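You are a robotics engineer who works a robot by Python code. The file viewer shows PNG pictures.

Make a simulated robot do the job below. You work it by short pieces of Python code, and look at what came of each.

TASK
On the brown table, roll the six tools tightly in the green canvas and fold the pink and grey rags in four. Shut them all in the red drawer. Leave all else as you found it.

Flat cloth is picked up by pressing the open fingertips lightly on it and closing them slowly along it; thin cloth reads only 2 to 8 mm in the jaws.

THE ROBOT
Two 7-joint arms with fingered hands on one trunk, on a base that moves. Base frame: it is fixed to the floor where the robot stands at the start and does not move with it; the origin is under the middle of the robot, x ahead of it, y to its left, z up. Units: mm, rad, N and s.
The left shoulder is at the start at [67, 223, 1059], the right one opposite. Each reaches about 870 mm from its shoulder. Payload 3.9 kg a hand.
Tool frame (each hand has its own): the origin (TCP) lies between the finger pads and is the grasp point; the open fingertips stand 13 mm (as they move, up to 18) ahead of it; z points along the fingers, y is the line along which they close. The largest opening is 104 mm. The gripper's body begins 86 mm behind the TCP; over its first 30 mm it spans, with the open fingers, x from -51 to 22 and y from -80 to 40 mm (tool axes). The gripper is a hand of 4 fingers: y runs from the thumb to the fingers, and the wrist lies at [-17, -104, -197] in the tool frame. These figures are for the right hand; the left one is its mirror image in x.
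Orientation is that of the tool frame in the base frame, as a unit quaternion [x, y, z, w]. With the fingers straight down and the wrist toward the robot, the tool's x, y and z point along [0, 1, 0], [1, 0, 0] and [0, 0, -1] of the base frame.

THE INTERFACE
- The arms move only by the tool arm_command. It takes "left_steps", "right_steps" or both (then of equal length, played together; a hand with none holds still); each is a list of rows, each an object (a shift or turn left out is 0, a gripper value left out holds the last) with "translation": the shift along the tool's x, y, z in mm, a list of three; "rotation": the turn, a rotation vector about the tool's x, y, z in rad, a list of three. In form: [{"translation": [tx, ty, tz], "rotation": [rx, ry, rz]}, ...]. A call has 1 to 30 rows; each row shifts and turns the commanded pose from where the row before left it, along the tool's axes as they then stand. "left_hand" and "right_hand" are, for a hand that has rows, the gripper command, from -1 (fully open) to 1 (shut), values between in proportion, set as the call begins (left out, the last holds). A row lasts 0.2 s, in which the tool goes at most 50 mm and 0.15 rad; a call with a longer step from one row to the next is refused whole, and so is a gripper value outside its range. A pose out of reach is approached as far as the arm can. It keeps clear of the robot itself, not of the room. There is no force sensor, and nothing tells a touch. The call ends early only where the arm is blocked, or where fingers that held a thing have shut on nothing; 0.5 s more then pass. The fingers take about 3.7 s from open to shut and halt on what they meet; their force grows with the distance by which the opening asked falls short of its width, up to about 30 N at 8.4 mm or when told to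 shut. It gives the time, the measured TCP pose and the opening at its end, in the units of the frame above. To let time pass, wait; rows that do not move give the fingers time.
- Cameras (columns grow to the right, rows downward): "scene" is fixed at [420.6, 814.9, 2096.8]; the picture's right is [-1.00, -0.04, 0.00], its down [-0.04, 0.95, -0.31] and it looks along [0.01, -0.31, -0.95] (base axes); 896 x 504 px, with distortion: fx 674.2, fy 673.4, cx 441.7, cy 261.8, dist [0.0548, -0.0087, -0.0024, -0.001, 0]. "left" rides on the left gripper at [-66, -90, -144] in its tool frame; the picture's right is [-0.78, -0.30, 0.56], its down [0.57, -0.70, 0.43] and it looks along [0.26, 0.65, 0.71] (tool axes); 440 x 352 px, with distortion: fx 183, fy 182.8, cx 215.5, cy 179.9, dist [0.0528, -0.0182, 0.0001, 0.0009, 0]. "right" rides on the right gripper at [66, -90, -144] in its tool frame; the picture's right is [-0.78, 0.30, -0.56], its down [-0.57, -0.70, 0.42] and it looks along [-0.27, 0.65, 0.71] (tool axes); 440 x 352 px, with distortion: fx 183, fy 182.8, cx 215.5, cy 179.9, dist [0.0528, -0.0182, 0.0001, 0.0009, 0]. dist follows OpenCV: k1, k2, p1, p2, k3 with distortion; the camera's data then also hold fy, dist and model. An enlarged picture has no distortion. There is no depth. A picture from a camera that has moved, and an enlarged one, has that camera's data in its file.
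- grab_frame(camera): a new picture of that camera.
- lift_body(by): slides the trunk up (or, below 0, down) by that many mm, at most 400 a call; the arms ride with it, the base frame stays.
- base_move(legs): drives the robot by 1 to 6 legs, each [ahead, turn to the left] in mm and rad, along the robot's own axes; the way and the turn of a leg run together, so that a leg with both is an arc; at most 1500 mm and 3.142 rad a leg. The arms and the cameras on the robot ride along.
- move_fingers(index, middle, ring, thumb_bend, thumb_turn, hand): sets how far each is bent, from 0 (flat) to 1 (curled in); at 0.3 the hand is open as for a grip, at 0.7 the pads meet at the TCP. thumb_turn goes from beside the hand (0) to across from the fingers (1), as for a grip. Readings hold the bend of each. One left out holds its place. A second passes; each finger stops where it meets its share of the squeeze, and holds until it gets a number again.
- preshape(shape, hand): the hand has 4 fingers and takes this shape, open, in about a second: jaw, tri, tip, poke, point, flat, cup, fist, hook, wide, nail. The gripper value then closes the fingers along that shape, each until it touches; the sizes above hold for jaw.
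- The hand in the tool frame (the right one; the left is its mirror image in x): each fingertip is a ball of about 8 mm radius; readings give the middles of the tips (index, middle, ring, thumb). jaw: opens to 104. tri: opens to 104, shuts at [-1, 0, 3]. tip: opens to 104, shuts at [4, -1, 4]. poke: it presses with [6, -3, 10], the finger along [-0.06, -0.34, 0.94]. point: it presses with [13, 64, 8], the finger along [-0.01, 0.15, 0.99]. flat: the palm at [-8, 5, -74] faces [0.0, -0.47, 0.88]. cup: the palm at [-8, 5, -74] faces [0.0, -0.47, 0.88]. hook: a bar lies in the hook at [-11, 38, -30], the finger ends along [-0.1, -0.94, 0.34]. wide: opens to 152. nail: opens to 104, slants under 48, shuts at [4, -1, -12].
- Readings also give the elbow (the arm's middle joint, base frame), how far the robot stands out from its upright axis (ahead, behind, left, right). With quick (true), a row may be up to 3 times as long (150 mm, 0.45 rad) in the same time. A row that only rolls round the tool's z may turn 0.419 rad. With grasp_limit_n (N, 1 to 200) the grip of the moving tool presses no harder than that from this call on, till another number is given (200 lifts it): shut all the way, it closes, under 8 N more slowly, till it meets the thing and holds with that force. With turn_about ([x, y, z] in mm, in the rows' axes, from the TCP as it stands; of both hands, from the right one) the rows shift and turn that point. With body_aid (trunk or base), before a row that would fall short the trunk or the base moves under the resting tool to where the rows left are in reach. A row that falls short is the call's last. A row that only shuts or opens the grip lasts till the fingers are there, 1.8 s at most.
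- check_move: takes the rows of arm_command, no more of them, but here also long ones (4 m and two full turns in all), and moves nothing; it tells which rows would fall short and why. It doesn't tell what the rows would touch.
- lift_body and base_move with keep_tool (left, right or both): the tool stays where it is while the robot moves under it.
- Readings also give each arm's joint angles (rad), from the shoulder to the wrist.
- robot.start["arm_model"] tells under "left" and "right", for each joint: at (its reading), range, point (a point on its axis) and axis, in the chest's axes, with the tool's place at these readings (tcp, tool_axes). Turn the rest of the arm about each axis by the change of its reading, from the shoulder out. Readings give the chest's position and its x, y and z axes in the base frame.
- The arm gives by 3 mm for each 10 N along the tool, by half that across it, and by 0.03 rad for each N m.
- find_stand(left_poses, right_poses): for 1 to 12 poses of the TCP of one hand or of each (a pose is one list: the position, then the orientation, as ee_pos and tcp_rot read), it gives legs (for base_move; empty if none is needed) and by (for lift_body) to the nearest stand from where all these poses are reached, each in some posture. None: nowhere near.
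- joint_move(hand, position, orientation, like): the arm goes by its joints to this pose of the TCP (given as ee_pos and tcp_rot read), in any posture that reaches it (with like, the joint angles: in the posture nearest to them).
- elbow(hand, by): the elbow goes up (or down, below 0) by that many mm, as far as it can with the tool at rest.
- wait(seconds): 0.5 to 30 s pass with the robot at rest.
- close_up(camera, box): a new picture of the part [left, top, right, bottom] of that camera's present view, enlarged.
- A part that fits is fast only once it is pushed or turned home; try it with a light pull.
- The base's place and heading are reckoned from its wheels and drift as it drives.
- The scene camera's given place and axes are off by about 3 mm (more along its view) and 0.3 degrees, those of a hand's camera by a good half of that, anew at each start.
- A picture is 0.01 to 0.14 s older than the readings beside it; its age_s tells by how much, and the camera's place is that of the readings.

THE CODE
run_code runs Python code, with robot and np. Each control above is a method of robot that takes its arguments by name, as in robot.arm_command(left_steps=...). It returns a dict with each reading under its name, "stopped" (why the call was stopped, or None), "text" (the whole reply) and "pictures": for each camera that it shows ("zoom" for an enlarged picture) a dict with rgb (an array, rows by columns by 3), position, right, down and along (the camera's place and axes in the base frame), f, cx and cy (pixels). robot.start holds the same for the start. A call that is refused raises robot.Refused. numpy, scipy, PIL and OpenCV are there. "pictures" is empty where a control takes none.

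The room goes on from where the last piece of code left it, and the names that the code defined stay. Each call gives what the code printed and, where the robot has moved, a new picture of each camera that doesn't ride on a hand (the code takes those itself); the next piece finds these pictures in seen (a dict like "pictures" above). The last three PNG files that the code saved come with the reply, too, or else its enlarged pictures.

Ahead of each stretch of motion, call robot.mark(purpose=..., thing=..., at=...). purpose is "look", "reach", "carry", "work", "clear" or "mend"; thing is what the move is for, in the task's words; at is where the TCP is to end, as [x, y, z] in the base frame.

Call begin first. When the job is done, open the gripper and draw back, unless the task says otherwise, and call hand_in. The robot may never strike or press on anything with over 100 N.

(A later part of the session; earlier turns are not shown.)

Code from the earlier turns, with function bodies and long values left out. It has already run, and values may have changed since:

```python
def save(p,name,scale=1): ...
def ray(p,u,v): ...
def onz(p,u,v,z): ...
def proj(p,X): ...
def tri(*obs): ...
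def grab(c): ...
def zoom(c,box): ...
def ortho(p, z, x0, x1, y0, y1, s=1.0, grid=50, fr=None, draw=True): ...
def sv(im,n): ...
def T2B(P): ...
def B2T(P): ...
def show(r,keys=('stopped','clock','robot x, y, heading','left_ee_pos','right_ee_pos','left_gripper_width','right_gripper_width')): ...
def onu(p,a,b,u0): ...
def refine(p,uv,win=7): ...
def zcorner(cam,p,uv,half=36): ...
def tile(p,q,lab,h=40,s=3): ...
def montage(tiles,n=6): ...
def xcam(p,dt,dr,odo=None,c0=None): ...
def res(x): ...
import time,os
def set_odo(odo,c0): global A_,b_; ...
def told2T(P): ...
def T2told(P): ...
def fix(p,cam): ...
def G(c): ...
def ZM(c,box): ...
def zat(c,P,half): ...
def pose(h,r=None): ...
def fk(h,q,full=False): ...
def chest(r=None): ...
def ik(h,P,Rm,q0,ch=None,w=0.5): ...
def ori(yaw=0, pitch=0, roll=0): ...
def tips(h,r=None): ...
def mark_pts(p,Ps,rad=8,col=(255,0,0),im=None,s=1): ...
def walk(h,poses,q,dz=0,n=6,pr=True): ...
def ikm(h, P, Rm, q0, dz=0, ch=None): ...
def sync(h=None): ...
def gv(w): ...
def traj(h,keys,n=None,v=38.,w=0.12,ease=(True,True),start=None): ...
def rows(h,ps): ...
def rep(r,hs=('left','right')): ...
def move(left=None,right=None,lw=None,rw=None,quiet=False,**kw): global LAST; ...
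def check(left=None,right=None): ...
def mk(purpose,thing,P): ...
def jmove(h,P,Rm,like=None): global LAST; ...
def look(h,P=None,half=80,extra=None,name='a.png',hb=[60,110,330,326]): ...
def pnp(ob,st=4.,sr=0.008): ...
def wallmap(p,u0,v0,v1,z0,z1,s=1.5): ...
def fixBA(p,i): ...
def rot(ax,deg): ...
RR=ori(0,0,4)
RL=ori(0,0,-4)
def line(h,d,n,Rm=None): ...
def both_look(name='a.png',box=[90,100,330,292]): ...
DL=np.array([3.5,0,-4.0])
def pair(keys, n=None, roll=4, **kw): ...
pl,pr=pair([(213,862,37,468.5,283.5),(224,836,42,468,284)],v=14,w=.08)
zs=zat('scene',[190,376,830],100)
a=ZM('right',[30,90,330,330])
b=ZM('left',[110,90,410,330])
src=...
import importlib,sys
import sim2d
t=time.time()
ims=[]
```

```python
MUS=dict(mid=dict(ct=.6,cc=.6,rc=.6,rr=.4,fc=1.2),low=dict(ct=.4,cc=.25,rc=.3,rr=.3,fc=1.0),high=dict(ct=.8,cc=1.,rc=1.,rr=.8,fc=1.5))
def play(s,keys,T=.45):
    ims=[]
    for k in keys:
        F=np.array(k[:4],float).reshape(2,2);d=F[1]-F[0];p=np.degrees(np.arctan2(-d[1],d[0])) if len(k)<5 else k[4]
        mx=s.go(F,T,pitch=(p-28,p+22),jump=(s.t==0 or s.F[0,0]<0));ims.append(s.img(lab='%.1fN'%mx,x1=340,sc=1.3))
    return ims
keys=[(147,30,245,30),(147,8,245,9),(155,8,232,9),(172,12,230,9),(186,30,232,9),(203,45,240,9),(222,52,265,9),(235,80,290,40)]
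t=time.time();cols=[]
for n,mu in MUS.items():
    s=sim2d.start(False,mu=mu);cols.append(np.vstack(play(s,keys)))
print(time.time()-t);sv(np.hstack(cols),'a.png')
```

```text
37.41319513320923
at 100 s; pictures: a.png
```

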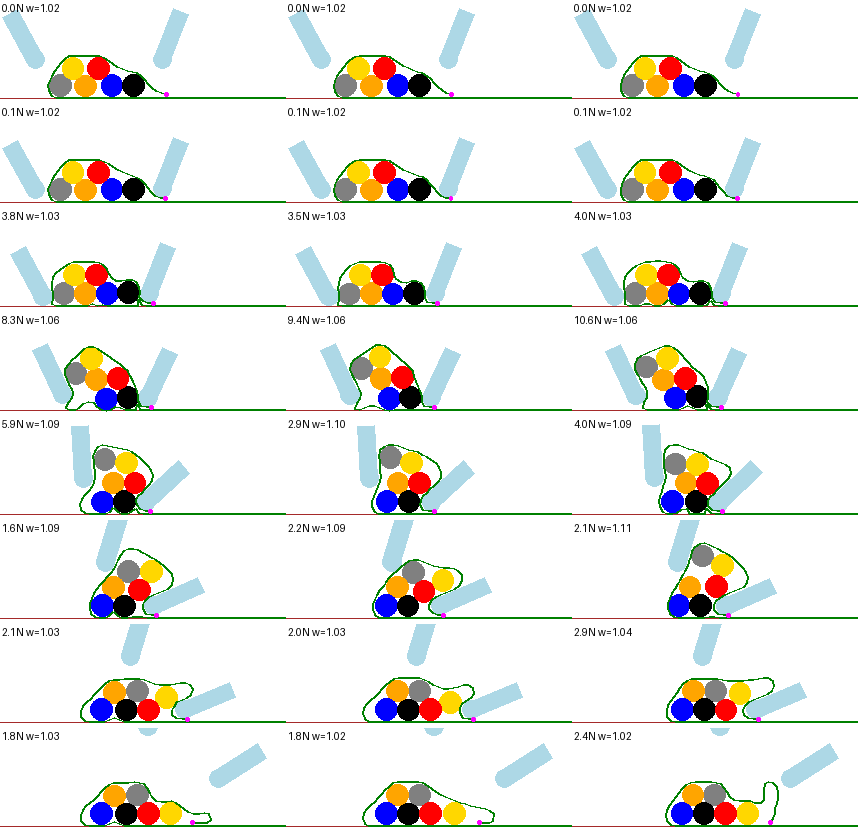

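```python
s_=open('sim2d.py').read()
s_=s_.replace("        V+=f/s.mi*s.dt;","        if s.pin is not None:\n            e=s.PP-X[s.pin];g=2e6*e-600*V[s.pin];gn=np.linalg.norm(g);g*=min(1,8e6/(gn+1));f[s.pin]+=g;s.pf=gn\n        V+=f/s.mi*s.dt;")
s_=s_.replace("    kf=1.5e6\n","""    kf=1.5e6;pin=None;pf=0
    def pull(s,i,P,T):
        if s.pin!=i: s.pin=i;s.PP=s.X[i].copy()
        n=int(T/s.dt);d=(np.array(P,float)-s.PP)/n;mx=0;Z=np.zeros((2,2))
        for _ in range(n): s.PP=s.PP+d;s.step(Z);mx=max(mx,s.pf)
        return mx/1e6
    def free(s,T):
        s.pin=None;Z=np.zeros((2,2))
        for _ in range(int(T/s.dt)): s.step(Z)
""")
open('sim2d.py','w').write(s_);importlib.reload(sim2d)
def seq(s,steps,x0=120,x1=380):
    ims=[]
    for st in steps:
        if st is None: s.free(.5);mx=0
        else: mx=s.pull(st[0],st[1:3],st[3] if len(st)>3 else .3)
        ims.append(s.img(lab='%.1fN'%mx,x0=x0,x1=x1,sc=1.1))
    return ims
t=time.time();cols=[]
for n,mu in MUS.items():
    s=sim2d.start(True,mu=mu)
    cols.append(np.vstack(seq(s,[(10,214,32),(10,228,28),(10,238,20),(10,243,10),(10,244,4),None,(73,300,60),(73,240,85),(73,190,72),(73,172,50)])))
for n,mu in list(MUS.items())[:2]:
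    s=sim2d.start(True,mu=mu)
    cols.append(np.vstack(seq(s,[None,(73,300,60),(73,240,90),(73,190,76),(73,165,58),(73,152,40),(73,146,25),(73,146,15),None,None])))
print(time.time()-t);sv(np.hstack(cols),'a.png')
```

```text
Traceback (most recent call last):
  File "code59", line 14, in <module>
    open('sim2d.py','w').write(s_);importlib.reload(sim2d)
                                   ~~~~~~~~~~~~~~~~^^^^^^^
ImportError: module sim2d not in sys.modules
at 100 s; pictures: none, as the robot has not moved
```

```python
import types
def loadsim():
    m=types.SimpleNamespace();g={};exec(open('sim2d.py').read(),g);m.__dict__.update(g);return m
sim2d=loadsim()
def seq(s,steps,x0=120,x1=380):
    ims=[]
    for st in steps:
        if st is None: s.free(.5);mx=0
        else: mx=s.pull(st[0],st[1:3],st[3] if len(st)>3 else .3)
        ims.append(s.img(lab='%.1fN'%mx,x0=x0,x1=x1,sc=1.1))
    return ims
t=time.time();cols=[]
for n,mu in MUS.items():
    s=sim2d.start(True,mu=mu)
    cols.append(np.vstack(seq(s,[(10,214,32),(10,228,28),(10,238,20),(10,243,10),(10,244,4),None,(73,300,60),(73,240,85),(73,190,72),(73,172,50)])))
for n,mu in list(MUS.items())[:2]:
    s=sim2d.start(True,mu=mu)
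    cols.append(np.vstack(seq(s,[None,(73,300,60),(73,240,90),(73,190,76),(73,165,58),(73,152,40),(73,146,25),(73,146,15),None,None])))
print(time.time()-t);sv(np.hstack(cols),'a.png')
```

```text
54.5670428276062
at 100 s; pictures: a.png
```

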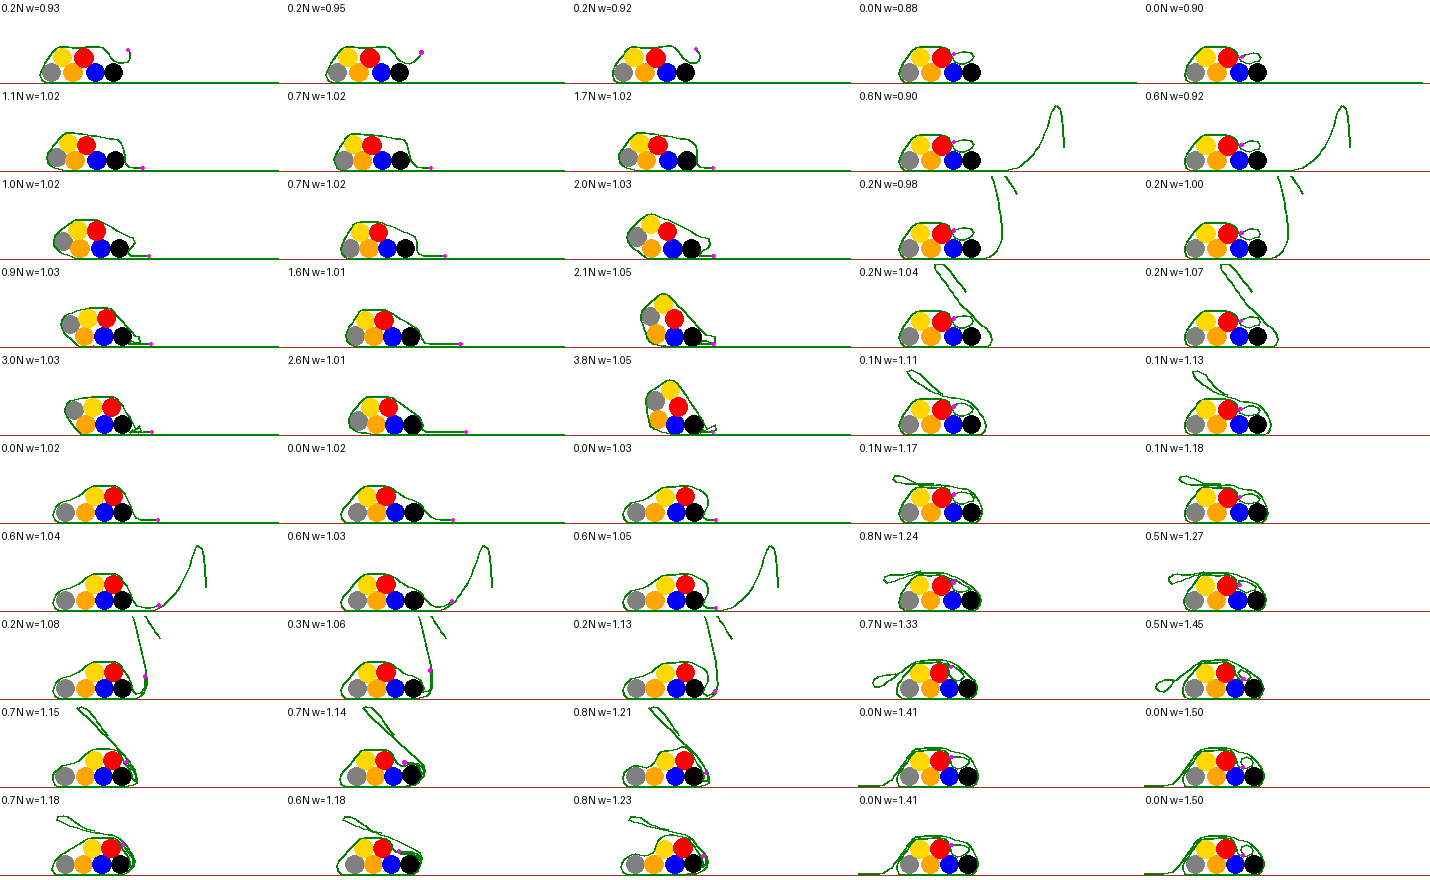

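```python
try:
    import numba;print('numba',numba.__version__)
except Exception as e: print('no numba')
a=np.random.rand(64,84,6).astype(np.float32);t=time.time()
for i in range(2000): b=np.sqrt(a*a+a)
print((time.time()-t)/2000)
```

```text
no numba
2.681875228881836e-05
at 100 s; pictures: none, as the robot has not moved
```

```python
mk('clear','green canvas',[245,290,860])
pl,pr=pair([(228,834,42,468,284)],n=2)
r=move(pl,pr,lw=16,rw=16)
pl=traj('left',[(np.array([246,469,846])+DL,rot('y',38)@RL),(np.array([275,500,872])+DL,rot('y',20)@RL),(np.array([300,560,872])+DL,RL)],n=9)
pr=traj('right',[((246,283,846),rot('y',38)@RR),((250,290,872),rot('y',22)@RR),((232,305,885),rot('y',8)@RR)],n=9)
r=move(pl,pr,lw=33,rw=50)
zs=zat('scene',[230,376,820],120);sv(ortho(zs,820,120,400,230,520,3.5,grid=20),'b.png')
save(ZM('right',[0,100,280,324]),'a.png',2.2)
```

```text
t 100.8 stopped None
  left [232.6 468.6 829.8] err [ 1.1  0.6 -0.2] [-0.1  0.3 -0.1] w 13.9 q [ 0.79  0.3  -0.6   1.2   0.79 -1.73  0.71] 
    tips [[242.4, 459.6, 815.8], [241.0, 479.5, 815.8], [241.8, 499.5, 819.2], [218.1, 468.0, 839.2]]
  right [227.8 283.2 833.6] err [-0.2 -0.8 -0.4] [-0.1  0.   0.3] w 16.8 q [ 0.84  0.42 -0.75  1.25  0.96 -1.67  0.74] 
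    tips [[238.2, 291.6, 819.9], [236.4, 272.7, 819.6], [238.6, 252.4, 821.5], [212.8, 283.1, 842.9]]
t 103.0 stopped None
  left [304.8 560.  867.9] err [ 1.3 -0.  -0.1] [-0.1  0.  -0.1] w 33.7 q [ 0.47  0.58 -0.55  1.68  0.38 -1.21  0.74] 
    tips [[328.5, 550.2, 864.0], [328.9, 570.6, 863.1], [330.3, 591.8, 865.7], [280.2, 560.4, 864.9]]
  right [232.1 304.3 885.1] err [ 0.1 -0.7  0.1] [ 0.1 -0.2 -0.1] w 50.2 q [ 0.6   0.59 -0.79  1.85  0.46 -1.44  1.  ] 
    tips [[263.4, 314.3, 877.6], [263.9, 293.6, 875.5], [264.1, 272.8, 878.2], [198.7, 305.5, 886.3]]
at 103 s; pictures: scene, b.png, a.png
```

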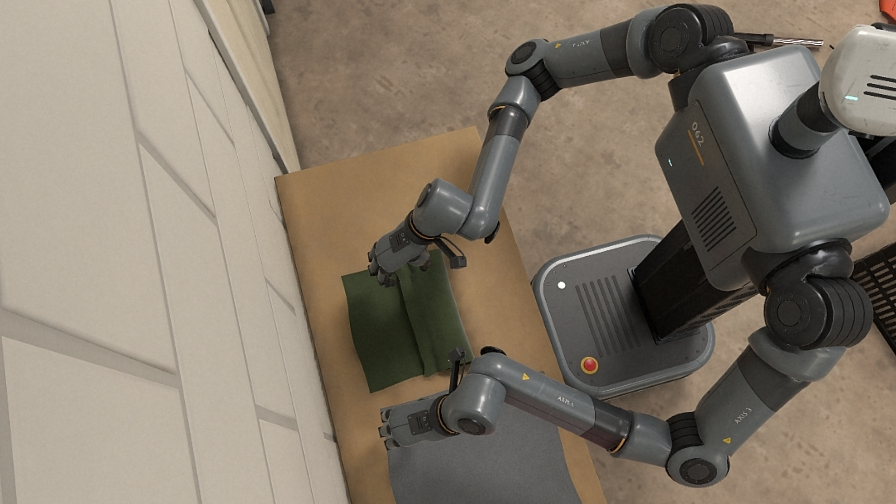

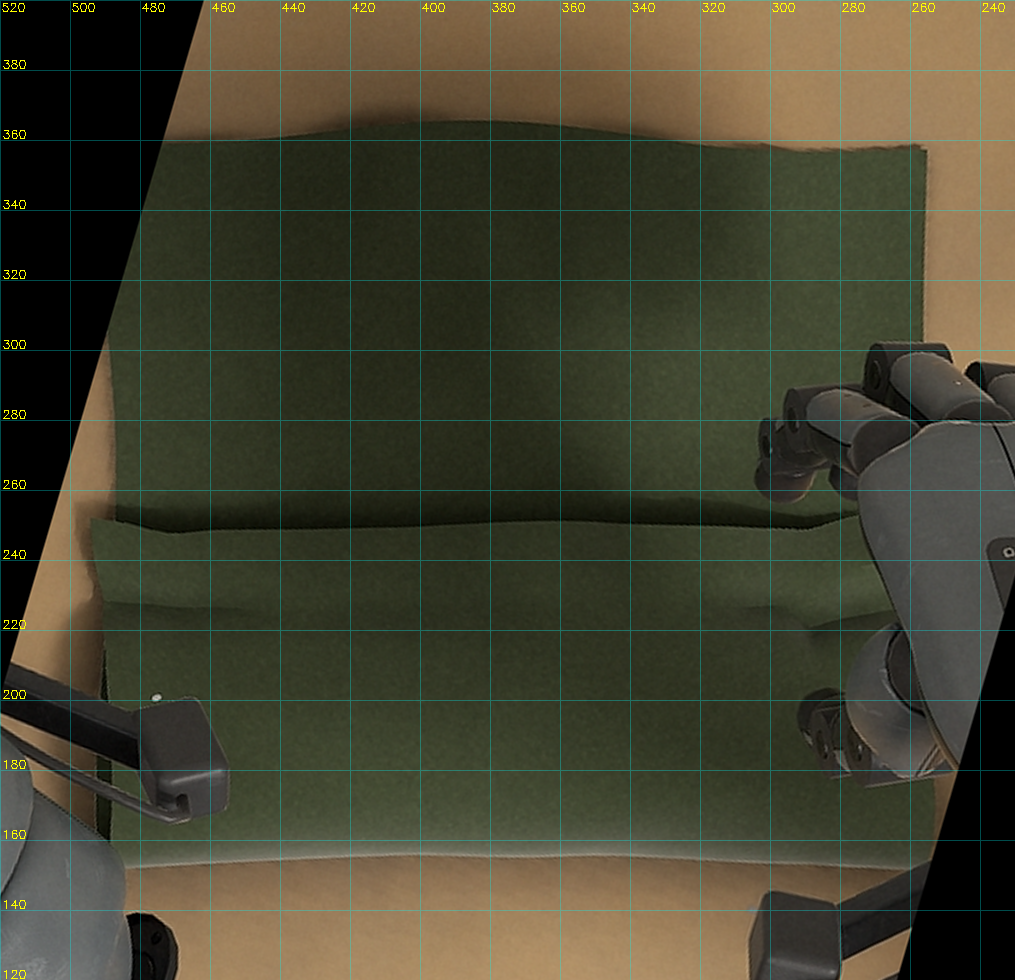

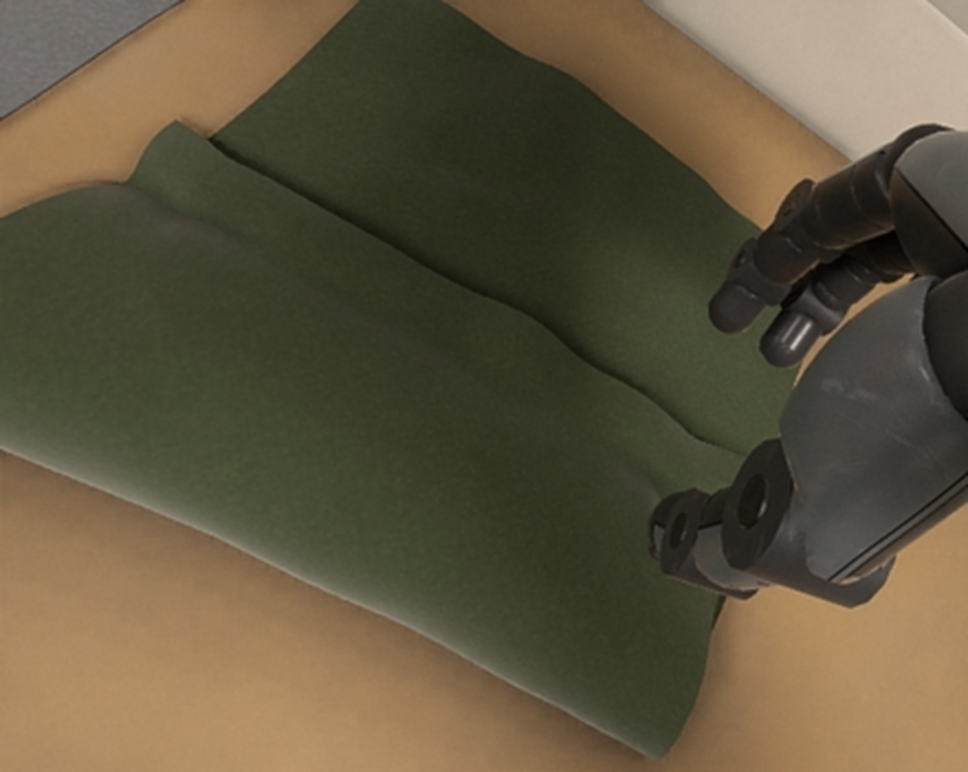

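```python
zr=ZM('right',[0,100,280,324]);print(zr['position'])
sv(np.vstack([ortho(zr,z,215,285,260,510,4,grid=10) for z in (808,816,824)]+[ortho(zs,816,215,285,260,510,4,grid=10)]),'a.png')
zl=G('left');save(zl,'b.png',2)
```

```text
[ 162.983  359.786 1044.1  ]
at 103 s; pictures: a.png, b.png
```

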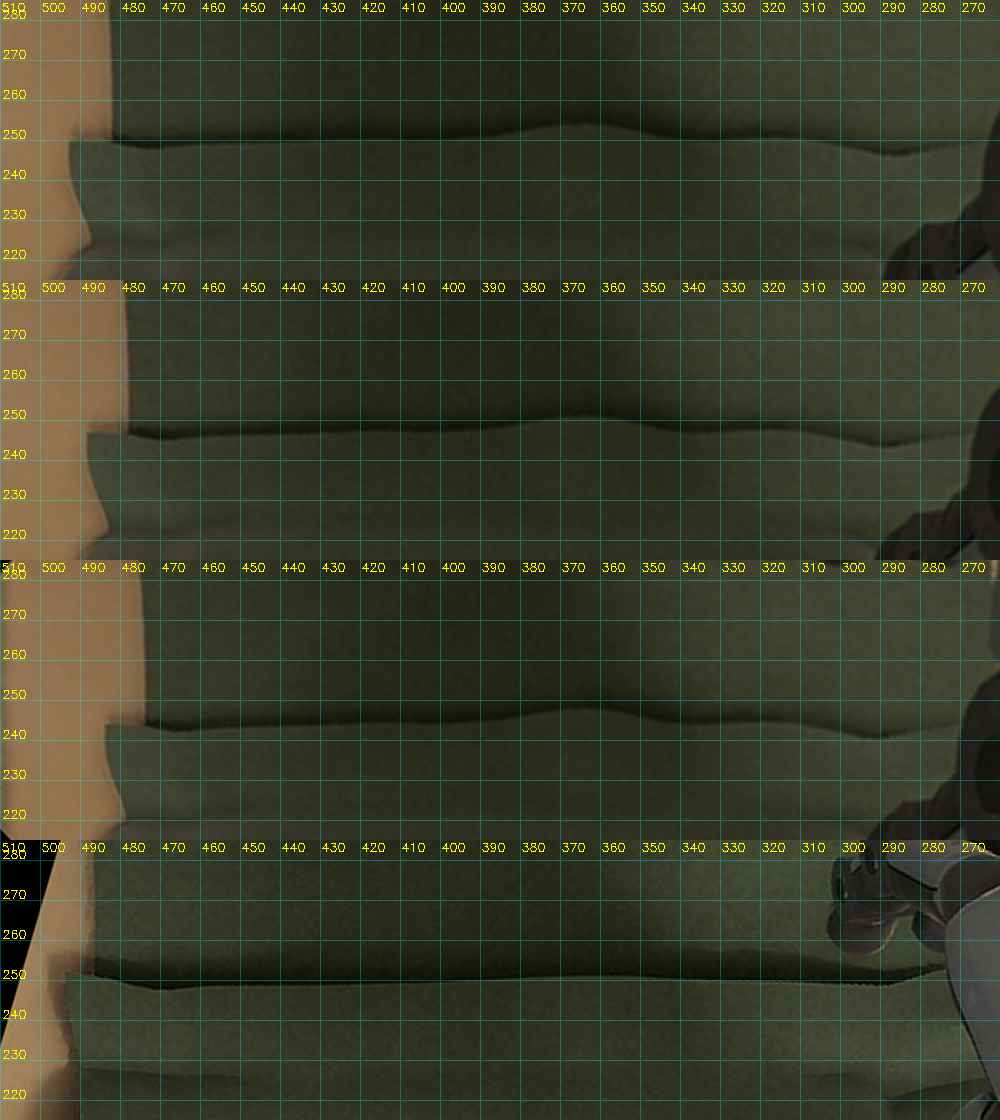

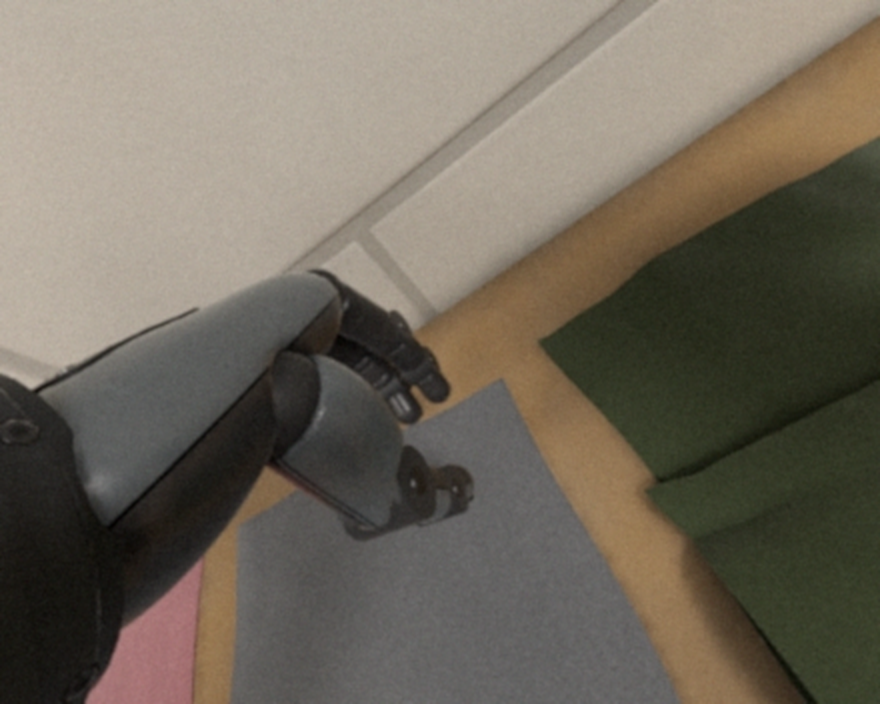

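```python
import copy
def play(s,keys,T=.35,x0=130,x1=370,sc=1.45):
    ims=[]
    for k in keys:
        F=np.array(k[:4],float).reshape(2,2);d=F[1]-F[0];p=np.degrees(np.arctan2(-d[1],d[0])) if len(k)<5 else k[4]
        w=np.linalg.norm(d);sl=np.interp(w,[16,60,120],[1,.6,0])
        mx=s.go(F,T,pitch=(p-8-32*sl,p-9+36*sl),jump=(s.F[0,0]<0));ims.append(s.img(lab='%.1fN'%mx,x0=x0,x1=x1,sc=sc))
    return ims
def st2(mu,c=13):
    S=sim2d;C=[(166.5,10.3),(186,10.3),(206.3,10.3),(223.2,10.3),(176.2,23.9),(196.2,23.6)]
    P=[(250,11),(226,20)]+S.arc(C[5],9.5,65,90)+S.arc(C[4],9.5,90,145)+S.arc(C[0],9.4,145,270)+[(500,1)]
    return S.Sim(S.resample(P),C,mu=mu,c=c)
KA=[(146,35,239,35),(147,8,239.5,12),(157,9,239,12),(166,22,239,12),(180,38,240,12),(198,48,250,12),(218,48,266,12),(240,44,290,14),(262,42,320,30),(280,70,330,60)]
KB=[(146,35,239,35),(147,8,239.5,11),(147,8,232,11),(155,10,226,10),(165,26,226,10),(180,42,229,10),(200,52,242,11),(222,50,268,14),(248,44,300,30),(270,70,320,60)]
t=time.time();cols=[]
for K in (KA,KB):
  for n in ('mid','low'):
    s=st2(MUS[n]);cols.append(np.vstack(play(s,K)))
print(time.time()-t);sv(np.hstack(cols),'a.png')
```

```text
34.895567417144775
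at 103 s; pictures: a.png
```

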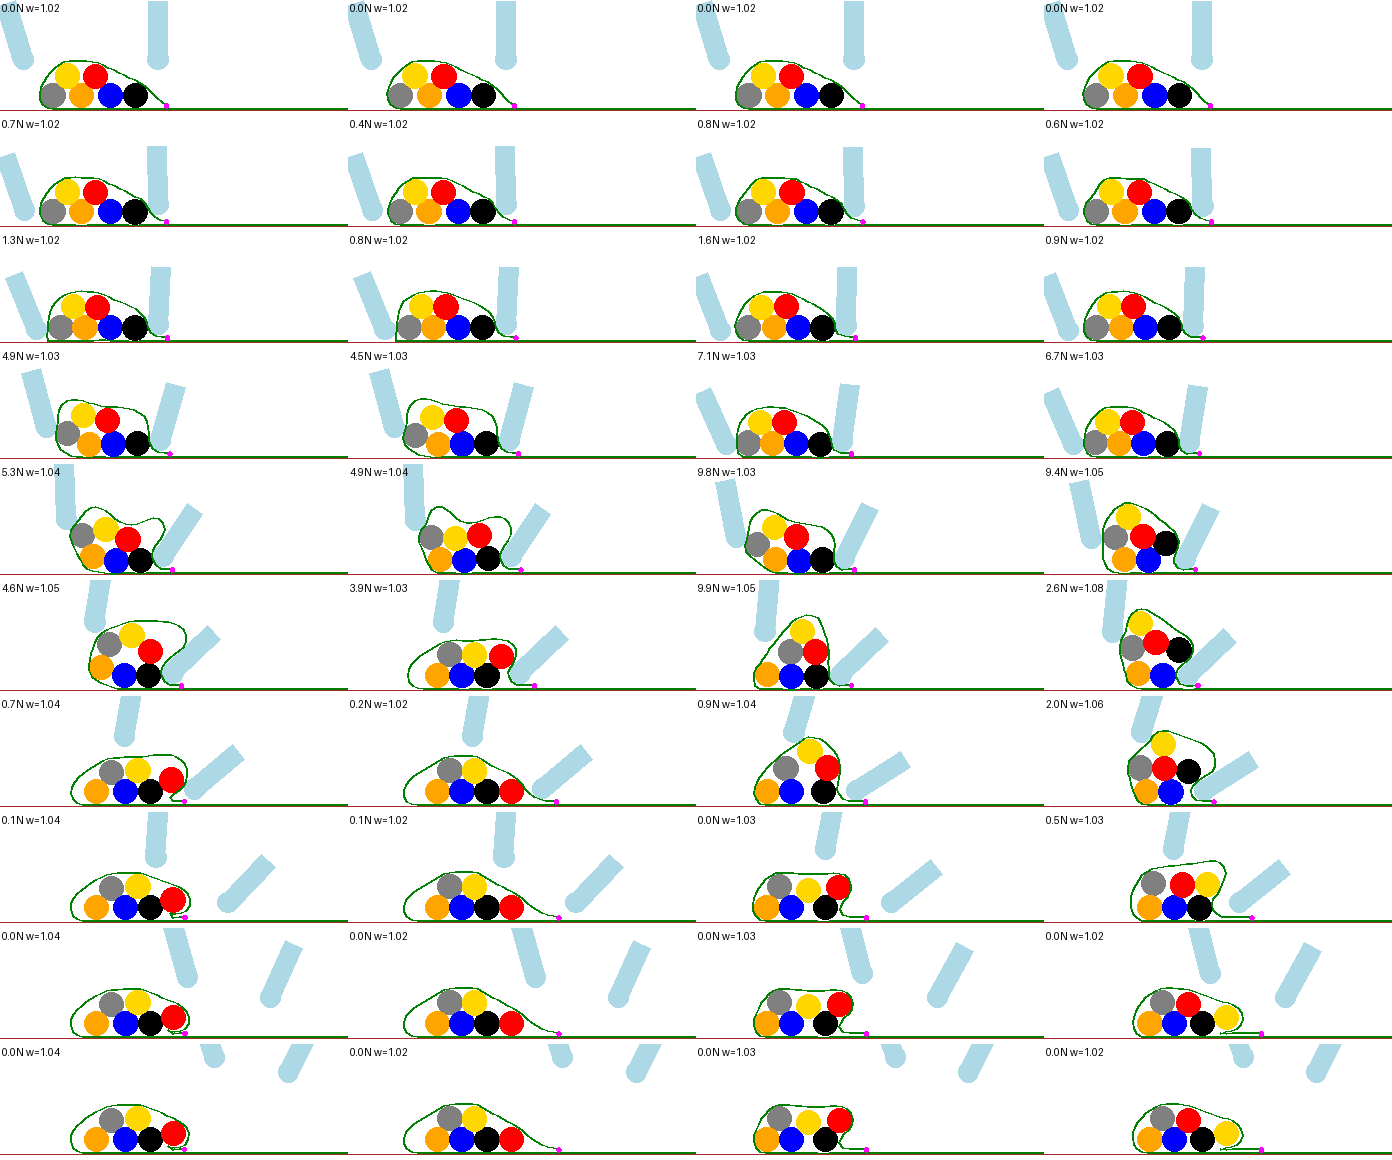

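```python
KC=[(150,35,263,35),(150,9,263,9.3),(149,8,248,9.3),(148,8,236,9.3),(153,9,228,9.3),(165,24,228,10),(180,38,231,11),(198,46,244,12),(220,44,268,14),(246,40,300,30),(270,70,320,60)]
KD=[(150,45,240,35),(150,30,232,22),(149,18,222,27),(148,10,234,19),(148,8,236,11),(153,9,228,10),(165,24,228,10),(180,38,231,11),(198,46,244,12),(220,44,268,14),(246,40,300,30)]
t=time.time();cols=[]
for K in (KC,KD):
  for n in ('mid','low'):
    s=st2(MUS[n]);cols.append(np.vstack(play(s,K)))
print(time.time()-t);sv(np.hstack(cols),'a.png')
```

```text
27.6906316280365
at 103 s; pictures: a.png
```

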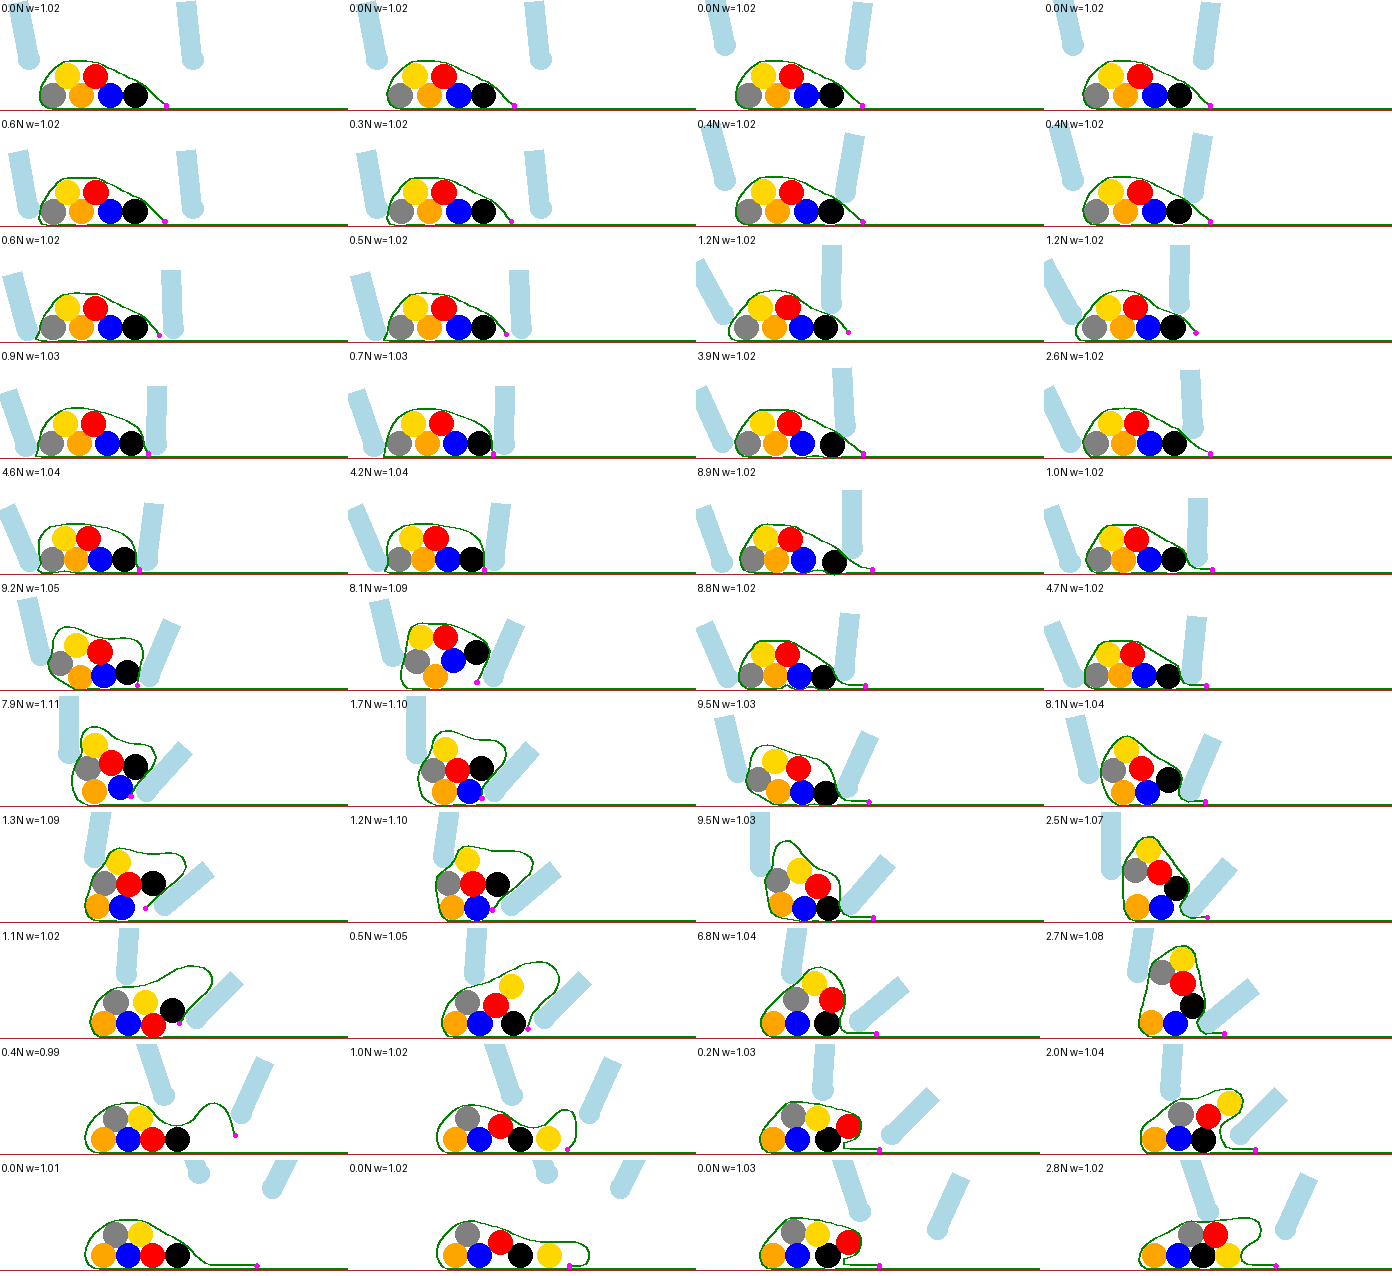

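```python
srcb='''
import numpy as np
from PIL import Image, ImageDraw
f32=np.float32;c64=np.complex64
def dot(a,b): return a.real*b.real+a.imag*b.imag
def acc(f,i,g):
    n=f.size;f+=(np.bincount(i,g.real,n)+1j*np.bincount(i,g.imag,n)).reshape(f.shape).astype(c64)
class BS:
    def __init__(s,X,C,rng,B):
        X=np.array(X);C=np.array(C);N=s.N=len(X);s.B=B;s.l=f32(333/(N-1))
        s.X=np.tile((X[:,0]+1j*X[:,1]).astype(c64),(B,1));s.V=np.zeros_like(s.X)
        s.C=np.tile((C[:,0]+1j*C[:,1]).astype(c64),(B,1));s.VC=np.zeros_like(s.C);s.W=np.zeros((B,6),f32)
        u=lambda a,b,sh=(B,):rng.uniform(a,b,sh).astype(f32)
        s.ct=u(.4,.9);s.cc=u(.3,.9);s.rc=u(.4,1.);s.rr=u(.3,.9);s.fc=u(.9,1.4);s.M=u(22,60,(B,1))*u(.7,1.4,(B,6));s.rb=u(1.,2.6,(B,1));s.r=f32(8.35);s.I=s.M*s.r**2
        s.mg=f32(30./N);s.mi=s.mg*3;s.Bn=(s.mg/s.l*9810*u(10,16,(B,1))**3/s.l).astype(f32);s.dt=f32(2.2e-4)
        s.sg=np.zeros((B,N),f32);s.sr=np.zeros((B,N,6),f32);s.sf=np.zeros((B,N,2),f32);s.srr=np.zeros((B,15),f32);s.scc=np.zeros((B,N,N-1),f32);s.roll=np.zeros((B,6),f32)
        i,j=np.meshgrid(np.arange(N),np.arange(N-1),indexing='ij');s.far=(j<i-2)|(j>i+1);s.cnt=0
        s.a,s.b=np.triu_indices(6,1);s.Ia=np.eye(6,dtype=f32)[s.a];s.Ib=np.eye(6,dtype=f32)[s.b]
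        s.F=np.full((B,2),-500+500j,c64);s.F0=s.F.copy();s.U=np.full((B,2),1j,c64);s.ff=np.zeros((B,2),c64);s.kf=2e6;s.mx=np.zeros(B);s.pin=None
    def fr(s,S,vt,lim,k):
        S=np.clip(S+vt*s.dt,-lim/k,lim/k);return S,np.clip(-k*S-300*vt,-lim,lim)
    def step(s,VF):
        X,V,C,VC,W=s.X,s.V,s.C,s.VC,s.W;N=s.N;k=4e6;B=s.B
        f=V*(-s.mi*12)-c64(1j)*s.mg*9810
        E=X[:,1:]-X[:,:-1];L=np.abs(E);T=E/L
        an=np.angle(T[:,1:]*T[:,:-1].conj())*s.Bn;dm=np.zeros(L.shape,f32);dm[:,:-1]=an;dm[:,1:]-=an
        g=(1.35e7*(L-s.l)+600*dot(V[:,1:]-V[:,:-1],T)-c64(1j)*dm/L)*T;f[:,:-1]+=g;f[:,1:]-=g
        pen=1-X.imag;fn=np.maximum(k*pen-900*V.imag,0)*(pen>0);s.sg,ft=s.fr(s.sg,V.real,fn*s.ct[:,None],2e6);f+=ft+c64(1j)*fn
        if s.cnt%25==0:
            s.pr=np.nonzero(np.abs(X[:,:,None]-C[:,None])<s.r+3.2)
            D=X[:,:,None]-s.F[:,None];D=D-np.clip(dot(D,s.U[:,None]),0,40)*s.U[:,None];s.pf=np.nonzero(np.abs(D)<10.5)
        if s.cnt%50==0:
            Mi=(X[:,1:]+X[:,:-1])/2;s.pc=np.nonzero((np.abs(X[:,:,None]-Mi[:,None])<6.5)&s.far)
        s.cnt+=1
        fc=VC*(-8*s.M)-c64(1j)*s.M*9810
        b,i,j=s.pr;D=X[b,i]-C[b,j];d=np.abs(D);n=D/d;pen=s.r+1-d;v=(V[b,i]-VC[b,j])*n.conj();fn=np.maximum(k*pen-900*v.real,0)*(pen>0)
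        s.sr[b,i,j],ft=s.fr(s.sr[b,i,j],v.imag-W[b,j]*s.r,fn*s.rc[b],2e6);g1=(fn+1j*ft)*n;i1=b*N+i;acc(fc,b*6+j,-g1)
        tq=-s.r*np.bincount(b*6+j,ft,B*6).reshape(B,6);load=np.bincount(b*6+j,fn,B*6).reshape(B,6)
        D=C[:,s.a]-C[:,s.b];d=np.abs(D);n=D/d;pen=2*s.r-d;v=(VC[:,s.a]-VC[:,s.b])*n.conj();fn=np.maximum(3e7*pen-1.5e4*v.real,0)*(pen>0)
        s.srr,ft=s.fr(s.srr,v.imag-(W[:,s.a]+W[:,s.b])*s.r,fn*s.rr[:,None],1e7);fc+=((fn+c64(1j)*ft)*n)@(s.Ia-s.Ib);tq-=s.r*(ft@(s.Ia+s.Ib));load+=fn@(s.Ia+s.Ib)
        fc+=c64(1j)*np.maximum(s.r-C.imag,0)*3e7
        lim=np.minimum(load*.6,s.M*9810*4)*s.rb/2e7;s.roll=np.clip(s.roll+W*s.dt,-lim,lim);tq-=2e7*s.roll+W*s.I*20
        b,i,j=s.pf;D=X[b,i]-s.F[b,j];Uu=s.U[b,j];D=D-np.clip(dot(D,Uu),0,40)*Uu;d=np.abs(D);n=D/d;pen=8-d;v=(V[b,i]-VF[b,j])*n.conj();fn=np.maximum(k*pen-900*v.real,0)*(pen>0)
        s.sf[b,i,j],ft=s.fr(s.sf[b,i,j],v.imag,fn*s.fc[b],2e6);g2=(fn+1j*ft)*n;i2=b*N+i;s.ff=np.zeros((B,2),c64);acc(s.ff,b*2+j,-g2)
        D=C[:,:,None]-s.F[:,None];D=D-np.clip(dot(D,s.U[:,None]),0,40)*s.U[:,None];d=np.abs(D);g=np.maximum(7+s.r-d,0)*1e7/d*D;fc+=g.sum(2);s.ff-=g.sum(1)
        b,i,j=s.pc;D=X[b,i]-X[b,j];a=np.clip(dot(D,T[b,j])/L[b,j],0,1);D=D-a*E[b,j];d=np.abs(D)+1e-6;n=D/d;pen=2-d;v=(V[b,i]-V[b,j]*(1-a)-V[b,j+1]*a)*n.conj()
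        fn=np.maximum(2.4e6*pen-300*v.real,0)*(pen>0);s.scc[b,i,j],ft=s.fr(s.scc[b,i,j],v.imag,fn*s.cc[b],1e6);g=(fn+1j*ft)*n
        acc(f,np.concatenate([i1,i2,b*N+i,b*N+j,b*N+j+1]),np.concatenate([g1,g2,g,-g*(1-a),-g*a]))
        if s.pin is not None:
            g=2e6*(s.PP-X[:,s.pin])-600*V[:,s.pin];f[:,s.pin]+=g*np.minimum(1,8e6/(np.abs(g)+1))
        V+=f*(s.dt/s.mi);X+=V*s.dt;VC+=fc/s.M*s.dt;C+=VC*s.dt;W+=(tq/s.I*s.dt).astype(f32)
    def go(s,F,T,jump=False,U=None):
        F=np.broadcast_to(np.array(F,c64),(s.B,2)).copy();d=F[:,1]-F[:,0];p=-np.angle(d);sl=np.interp(np.abs(d),[16,60,120],[1,.6,0])
        pp=np.stack([p-np.radians(8+32*sl),p+np.radians(-9+36*sl)],1) if U is None else np.radians(np.array(U))*np.ones((s.B,2))
        U1=(np.sin(pp)+1j*np.cos(pp)).astype(c64)
        if jump: s.F=F.copy();s.F0=F.copy();s.U=U1;s.cnt=0
        n=int(T/s.dt);dF=(F-s.F0)/n;U0=s.U.copy()
        for i in range(n):
            s.F0=s.F0+dF
            if i%10==0: u=U0+(U1-U0)*f32(i/n);s.U=u/np.abs(u);s.mx=np.maximum(s.mx,np.abs(s.ff).max(1)/1e6)
            VF=((s.F0-s.F)*s.kf+s.ff)/6e4;s.F=s.F+VF*s.dt;s.step(VF)
    def metrics(s):
        out=[]
        for X,C in zip(s.X,s.C):
            if not np.all(np.isfinite(X)): out.append((300,50,-30,120,0));continue
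            a=np.unwrap(np.angle(X-C.mean()));i0=np.argmin(a[:40]);am=np.maximum.accumulate(a[i0:]);sl=np.arange(len(am))*s.l
            P=np.interp(a[i0]+2*np.pi,am,sl);out.append((P,i0*s.l,C.real.max()-X[i0].real,np.ptp(C.real)+16.3,(a[-1]-a[0])/2/np.pi))
        return np.array(out)
    def img(s,b,x0=130,x1=370,sc=1.2,lab=''):
        im=Image.new('RGB',(int((x1-x0)*sc),int(80*sc)),'white');d=ImageDraw.Draw(im);P=lambda p:((p.real-x0)*sc,(76-p.imag)*sc)
        d.line([P(x0+0j),P(x1+0j)],fill='brown')
        for c,col in zip(s.C[b],['gray','orange','blue','black','gold','red']): d.ellipse([P(c+s.r*(-1+1j)),P(c+s.r*(1-1j))],fill=col)
        for c,u in zip(s.F[b],s.U[b]): d.ellipse([P(c-7+7j),P(c+7-7j)],fill='lightblue');d.line([P(c),P(c+40*u)],fill='lightblue',width=int(14*sc))
        d.line([P(p) for p in s.X[b]],fill='green',width=2);d.ellipse([P(s.X[b,0]-1.5+1.5j),P(s.X[b,0]+1.5-1.5j)],fill='magenta');d.text((2,2),lab,fill='black');return np.array(im)
'''
gb={};exec(srcb,gb);BS=gb['BS']
def newbs(B,seed):
    S=sim2d;C=[(166.5,10.3),(186,10.3),(206.3,10.3),(223.2,10.3),(176.2,23.9),(196.2,23.6)]
    P=[(250,11),(226,20)]+S.arc(C[5],9.5,65,90)+S.arc(C[4],9.5,90,145)+S.arc(C[0],9.4,145,270)+[(500,1)]
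    return BS(S.resample(P),C,np.random.default_rng(seed),B)
def push(s,rec=None,T=.25):
    x=s.C.real.min(1)-10;far=np.full(s.B,600+300j)
    for i,(dx,z) in enumerate([(-10,30),(-8,13),(10,24),(30,38),(52,45),(52,75)]):
        s.go(np.stack([x+dx+1j*z,far],1),T if i else .02,jump=(i==0),U=(-30,0))
        if rec is not None and i in(2,3,4): rec()
    s.go(s.F0,.2,U=(-30,0))
def runK(s,K,T=.3,nshow=0,pushes=1):
    rowsI=[]
    def rec():
        if nshow:
            m=s.metrics();rowsI.append(np.hstack([s.img(b,lab='P%.0f lip%.0f lock%.0f w%.0f %.2f'%tuple(m[b])) for b in range(nshow)]))
    K=np.array(K,float)
    if K.ndim==2: K=np.tile(K,(s.B,1,1))
    for i in range(K.shape[1]):
        s.go(np.stack([K[:,i,0]+1j*K[:,i,1],K[:,i,2]+1j*K[:,i,3]],1),T if i else .05,jump=(i==0))
        if i: rec()
    for _ in range(pushes): push(s,rec);rec()
    return rowsI
t=time.time();s=newbs(32,0);ri=runK(s,KB,nshow=5);print(time.time()-t);m=s.metrics();print(np.percentile(m,[10,50,90],axis=0).round(1));sv(np.vstack(ri),'a.png')
```

```text
12.004063844680786
[[194.    0.   -6.2  65.3   1. ]
 [205.8   8.   13.7  73.9   1.1]
 [218.8  16.   31.   81.7   1.2]]
at 103 s; pictures: a.png
```

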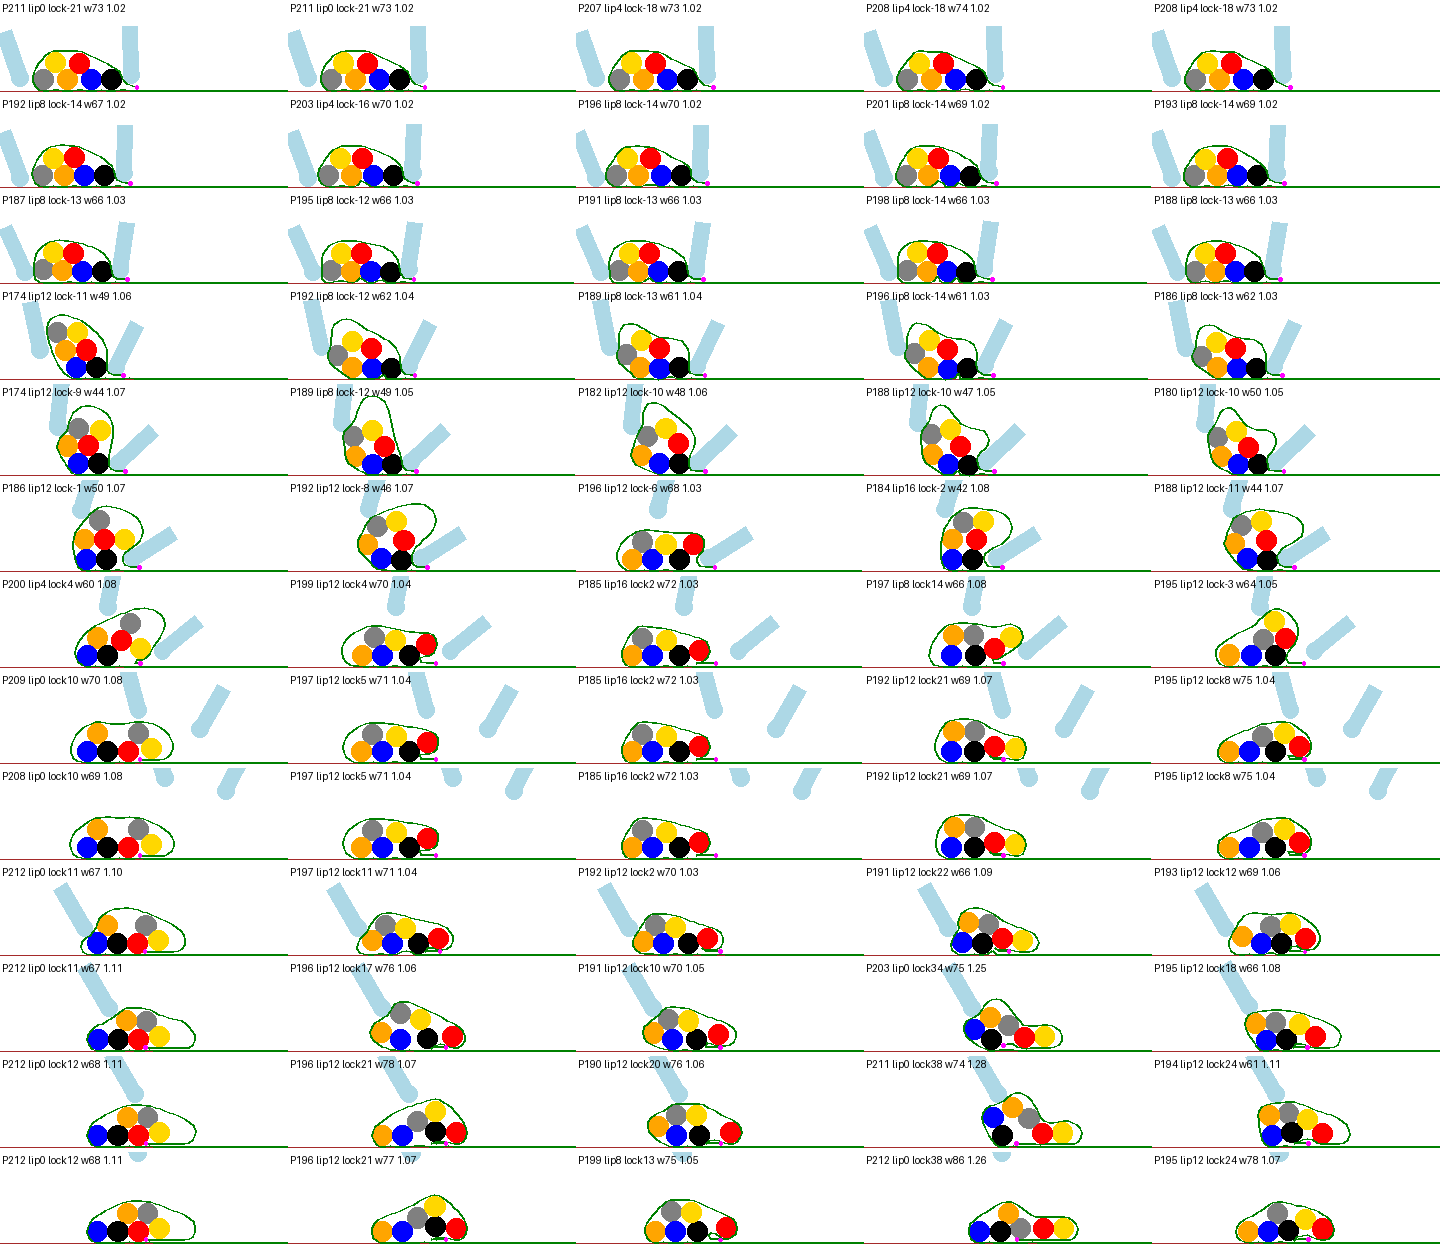

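```python
def cost(m,s): return m[:,0]+0.35*m[:,1]+1.5*np.maximum(0,12-m[:,2])+0.5*m[:,3]+2*np.maximum(0,s.mx-22)
K0=np.array([(146,35,240,35),(146,8,240,9),(140,8,222,9),(140,9,208,9),(152,26,208,9),(168,42,211,9),(188,50,224,10),(208,46,250,14),(230,70,290,50)],float)
SD0=np.array([(0,0,0,0),(3,0,3,1),(6,2,7,1),(8,4,8,1),(8,7,8,1.5),(8,7,8,1.5),(9,7,9,2),(10,7,10,4),(0,0,0,0)],float)
def clipK(K):
    K[...,1]=np.maximum(K[...,1],8);K[...,3]=np.maximum(K[...,3],6.5);K[:,0,0]=K[:,1,0];K[:,0,2]=K[:,1,2]
    K[:,-1,0]=K[:,-2,0]+5;K[:,-1,2]=K[:,-2,2]+30
    return K
cem=dict(mu=K0.copy(),sd=SD0.copy(),g=0)
def gen(c,B=64):
    rng=np.random.default_rng(c['g']+100);K=clipK(c['mu']+c['sd']*rng.standard_normal((B,)+c['mu'].shape))
    s=newbs(B,c['g']);runK(s,K,T=.27,pushes=1);m=s.metrics();J=cost(m,s);o=np.argsort(J)[:14]
    c['mu']=.4*c['mu']+.6*K[o].mean(0);c['sd']=np.maximum(.75*c['sd']+.25*K[o].std(0)*(SD0>0),SD0*.25);c['g']+=1
    print(c['g'],np.median(J).round(),np.median(m,0).round(1),m[o].mean(0).round(1))
t=time.time()
for _ in range(8): gen(cem)
print(time.time()-t);print(cem['mu'].round(1))
```

```text
1 290.0 [213.2   0.   -6.4  69.8   1. ] [199.1   4.   26.4  70.5   1.2]
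2 291.0 [211.   10.   -6.2  71.5   1. ] [183.9   7.5  22.   71.5   1.2]
3 267.0 [208.6  10.   -4.1  69.9   1. ] [189.7   3.4  27.1  71.7   1.2]
4 263.0 [205.   10.    1.5  69.3   1. ] [183.5  10.6  29.6  68.6   1.2]
5 251.0 [203.4   4.   10.6  69.1   1. ] [187.    9.5  28.6  67.    1.2]
6 261.0 [204.7   8.    3.7  69.3   1. ] [182.7   5.4  28.2  68.7   1.2]
7 243.0 [201.2   0.   16.2  72.4   1.1] [181.8   2.9  33.3  67.6   1.3]
8 265.0 [203.4  12.    8.4  69.6   1. ] [187.7  11.5  18.8  69.6   1.1]
155.28565907478333
[[146.   35.  243.1  35. ]
 [146.    8.  243.1  10.1]
 [142.2   9.1 218.    9.6]
 [140.2  10.2 201.4   8.3]
 [151.4  24.8 204.4   7.8]
 [169.3  44.5 211.1   9.1]
 [176.7  51.2 229.1  10.8]
 [205.3  49.8 250.2  12.2]
 [210.3  70.  280.2  50. ]]
at 103 s; pictures: none, as the robot has not moved
```

```python
def pull(s,i,P,T):
    if s.pin!=i: s.pin=i;s.PP=s.X[:,i].copy()
    n=int(T/s.dt);d=(np.broadcast_to(np.array(P,np.complex64),(s.B,))-s.PP)/n;Zs=np.zeros((s.B,2),np.complex64)
    for _ in range(n): s.PP=s.PP+d;s.step(Zs)
FAR=[-500+500j,600+500j]
def free(s,T): s.pin=None;s.go(FAR,T,jump=True)
def fin(s):
    m=s.metrics();return np.stack([np.ptp(s.X.real,axis=1)+2,s.X.imag.max(1)+1,m[:,4],m[:,0],m[:,3]],1)
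def envelope(s,rec,over=0):
    x0=s.C.real.min(1);x1=s.C.real.max(1);sb=np.argmin(np.abs(s.X[:,30:]-(x1[:,None]+1j)),1)+30;Lf=(73-sb)*s.l
    h=x1+6j
    for a,dl in [(35,6),(70,12),(105,19),(135,26)]: pull(s,73,h+(Lf-dl)*np.exp(1j*np.radians(a)),.2)
    rec()
    # involute round the hull
    for a in (160,190,215):
        tg=[]
        for b in range(s.B):
            C=s.C[b];dirs=np.radians(np.arange(0,a+1,5));nn=np.exp(1j*(dirs-np.pi/2));sup=(C[None]*nn.conj()[:,None]).real
            pts=C[sup.argmax(1)]+nn*np.interp(dirs,[0,1.5],[9.4,11.6]);pts=pts[pts.real>=pts.real[0]-99]
            pts=pts[np.argmax(pts.real>=x1[b]-1):];rem=Lf[b]+over-np.abs(np.diff(pts)).sum();q=pts[-1]+rem*np.exp(1j*np.radians(a));tg.append(q.real+1j*max(q.imag,8))
        pull(s,73,np.array(tg),.25)
    rec();free(s,.5);rec()
def lifttuck(s,rec,wq=56,zg=11,lift=38,back=34):
    x0=s.C.real.min(1)-12;x1=s.C.real.max(1)+12;c=(x0+x1)/2
    F=lambda w,z,dx=0:np.stack([c-w/2-7+dx+1j*z,c+w/2+7+dx+1j*z],1)
    s.go(F(x1-x0+6,45),.02,jump=True);s.go(F(x1-x0+6,zg),.25);s.go(F(wq,zg),.5);rec();s.go(F(wq,zg+lift),.4);s.go(F(wq,zg+lift),.15);rec()
    s.go(F(wq,zg+lift*.4,-back*.35),.3);s.go(F(wq,zg,-back),.3);rec();s.go(F(x1-x0+12,zg,-back),.4);s.go(F(x1-x0+12,60,-back),.25);free(s,.3);rec()
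def pipeline(s,K,nshow=3,**kw):
    ri=[]
    def rec():
        m=fin(s);ri.append(np.hstack([s.img(b,x0=80,x1=290,sc=1.1,lab='W%.0f H%.0f %.2f P%.0f w%.0f'%tuple(m[b])) for b in range(nshow)]))
    if K is not None: runK(s,K,pushes=0)
    free(s,.25);rec();envelope(s,rec,kw.pop('over',0));lifttuck(s,rec,**kw);print(np.percentile(fin(s),[10,50,90],axis=0).round(2).T.tolist());return np.vstack(ri)
E1=[(146,35,240,35),(146,8,240,11),(149,8,231,11),(143,8,238,12),(143,40,240,40)]
t=time.time();a=pipeline(newbs(24,1),None);b=pipeline(newbs(24,1),E1);print(time.time()-t);sv(np.hstack([a,b]),'a.png')
```

```text
[[98.02, 100.28, 106.72], [36.7, 37.09, 37.47], [1.45, 1.54, 1.57], [157.34, 197.76, 211.18], [71.98, 76.5, 86.64]]
[[100.44, 105.27, 110.28], [36.79, 37.06, 37.57], [1.45, 1.53, 1.59], [166.95, 199.17, 214.84], [70.83, 74.3, 85.06]]
36.52837324142456
at 103 s; pictures: a.png
```

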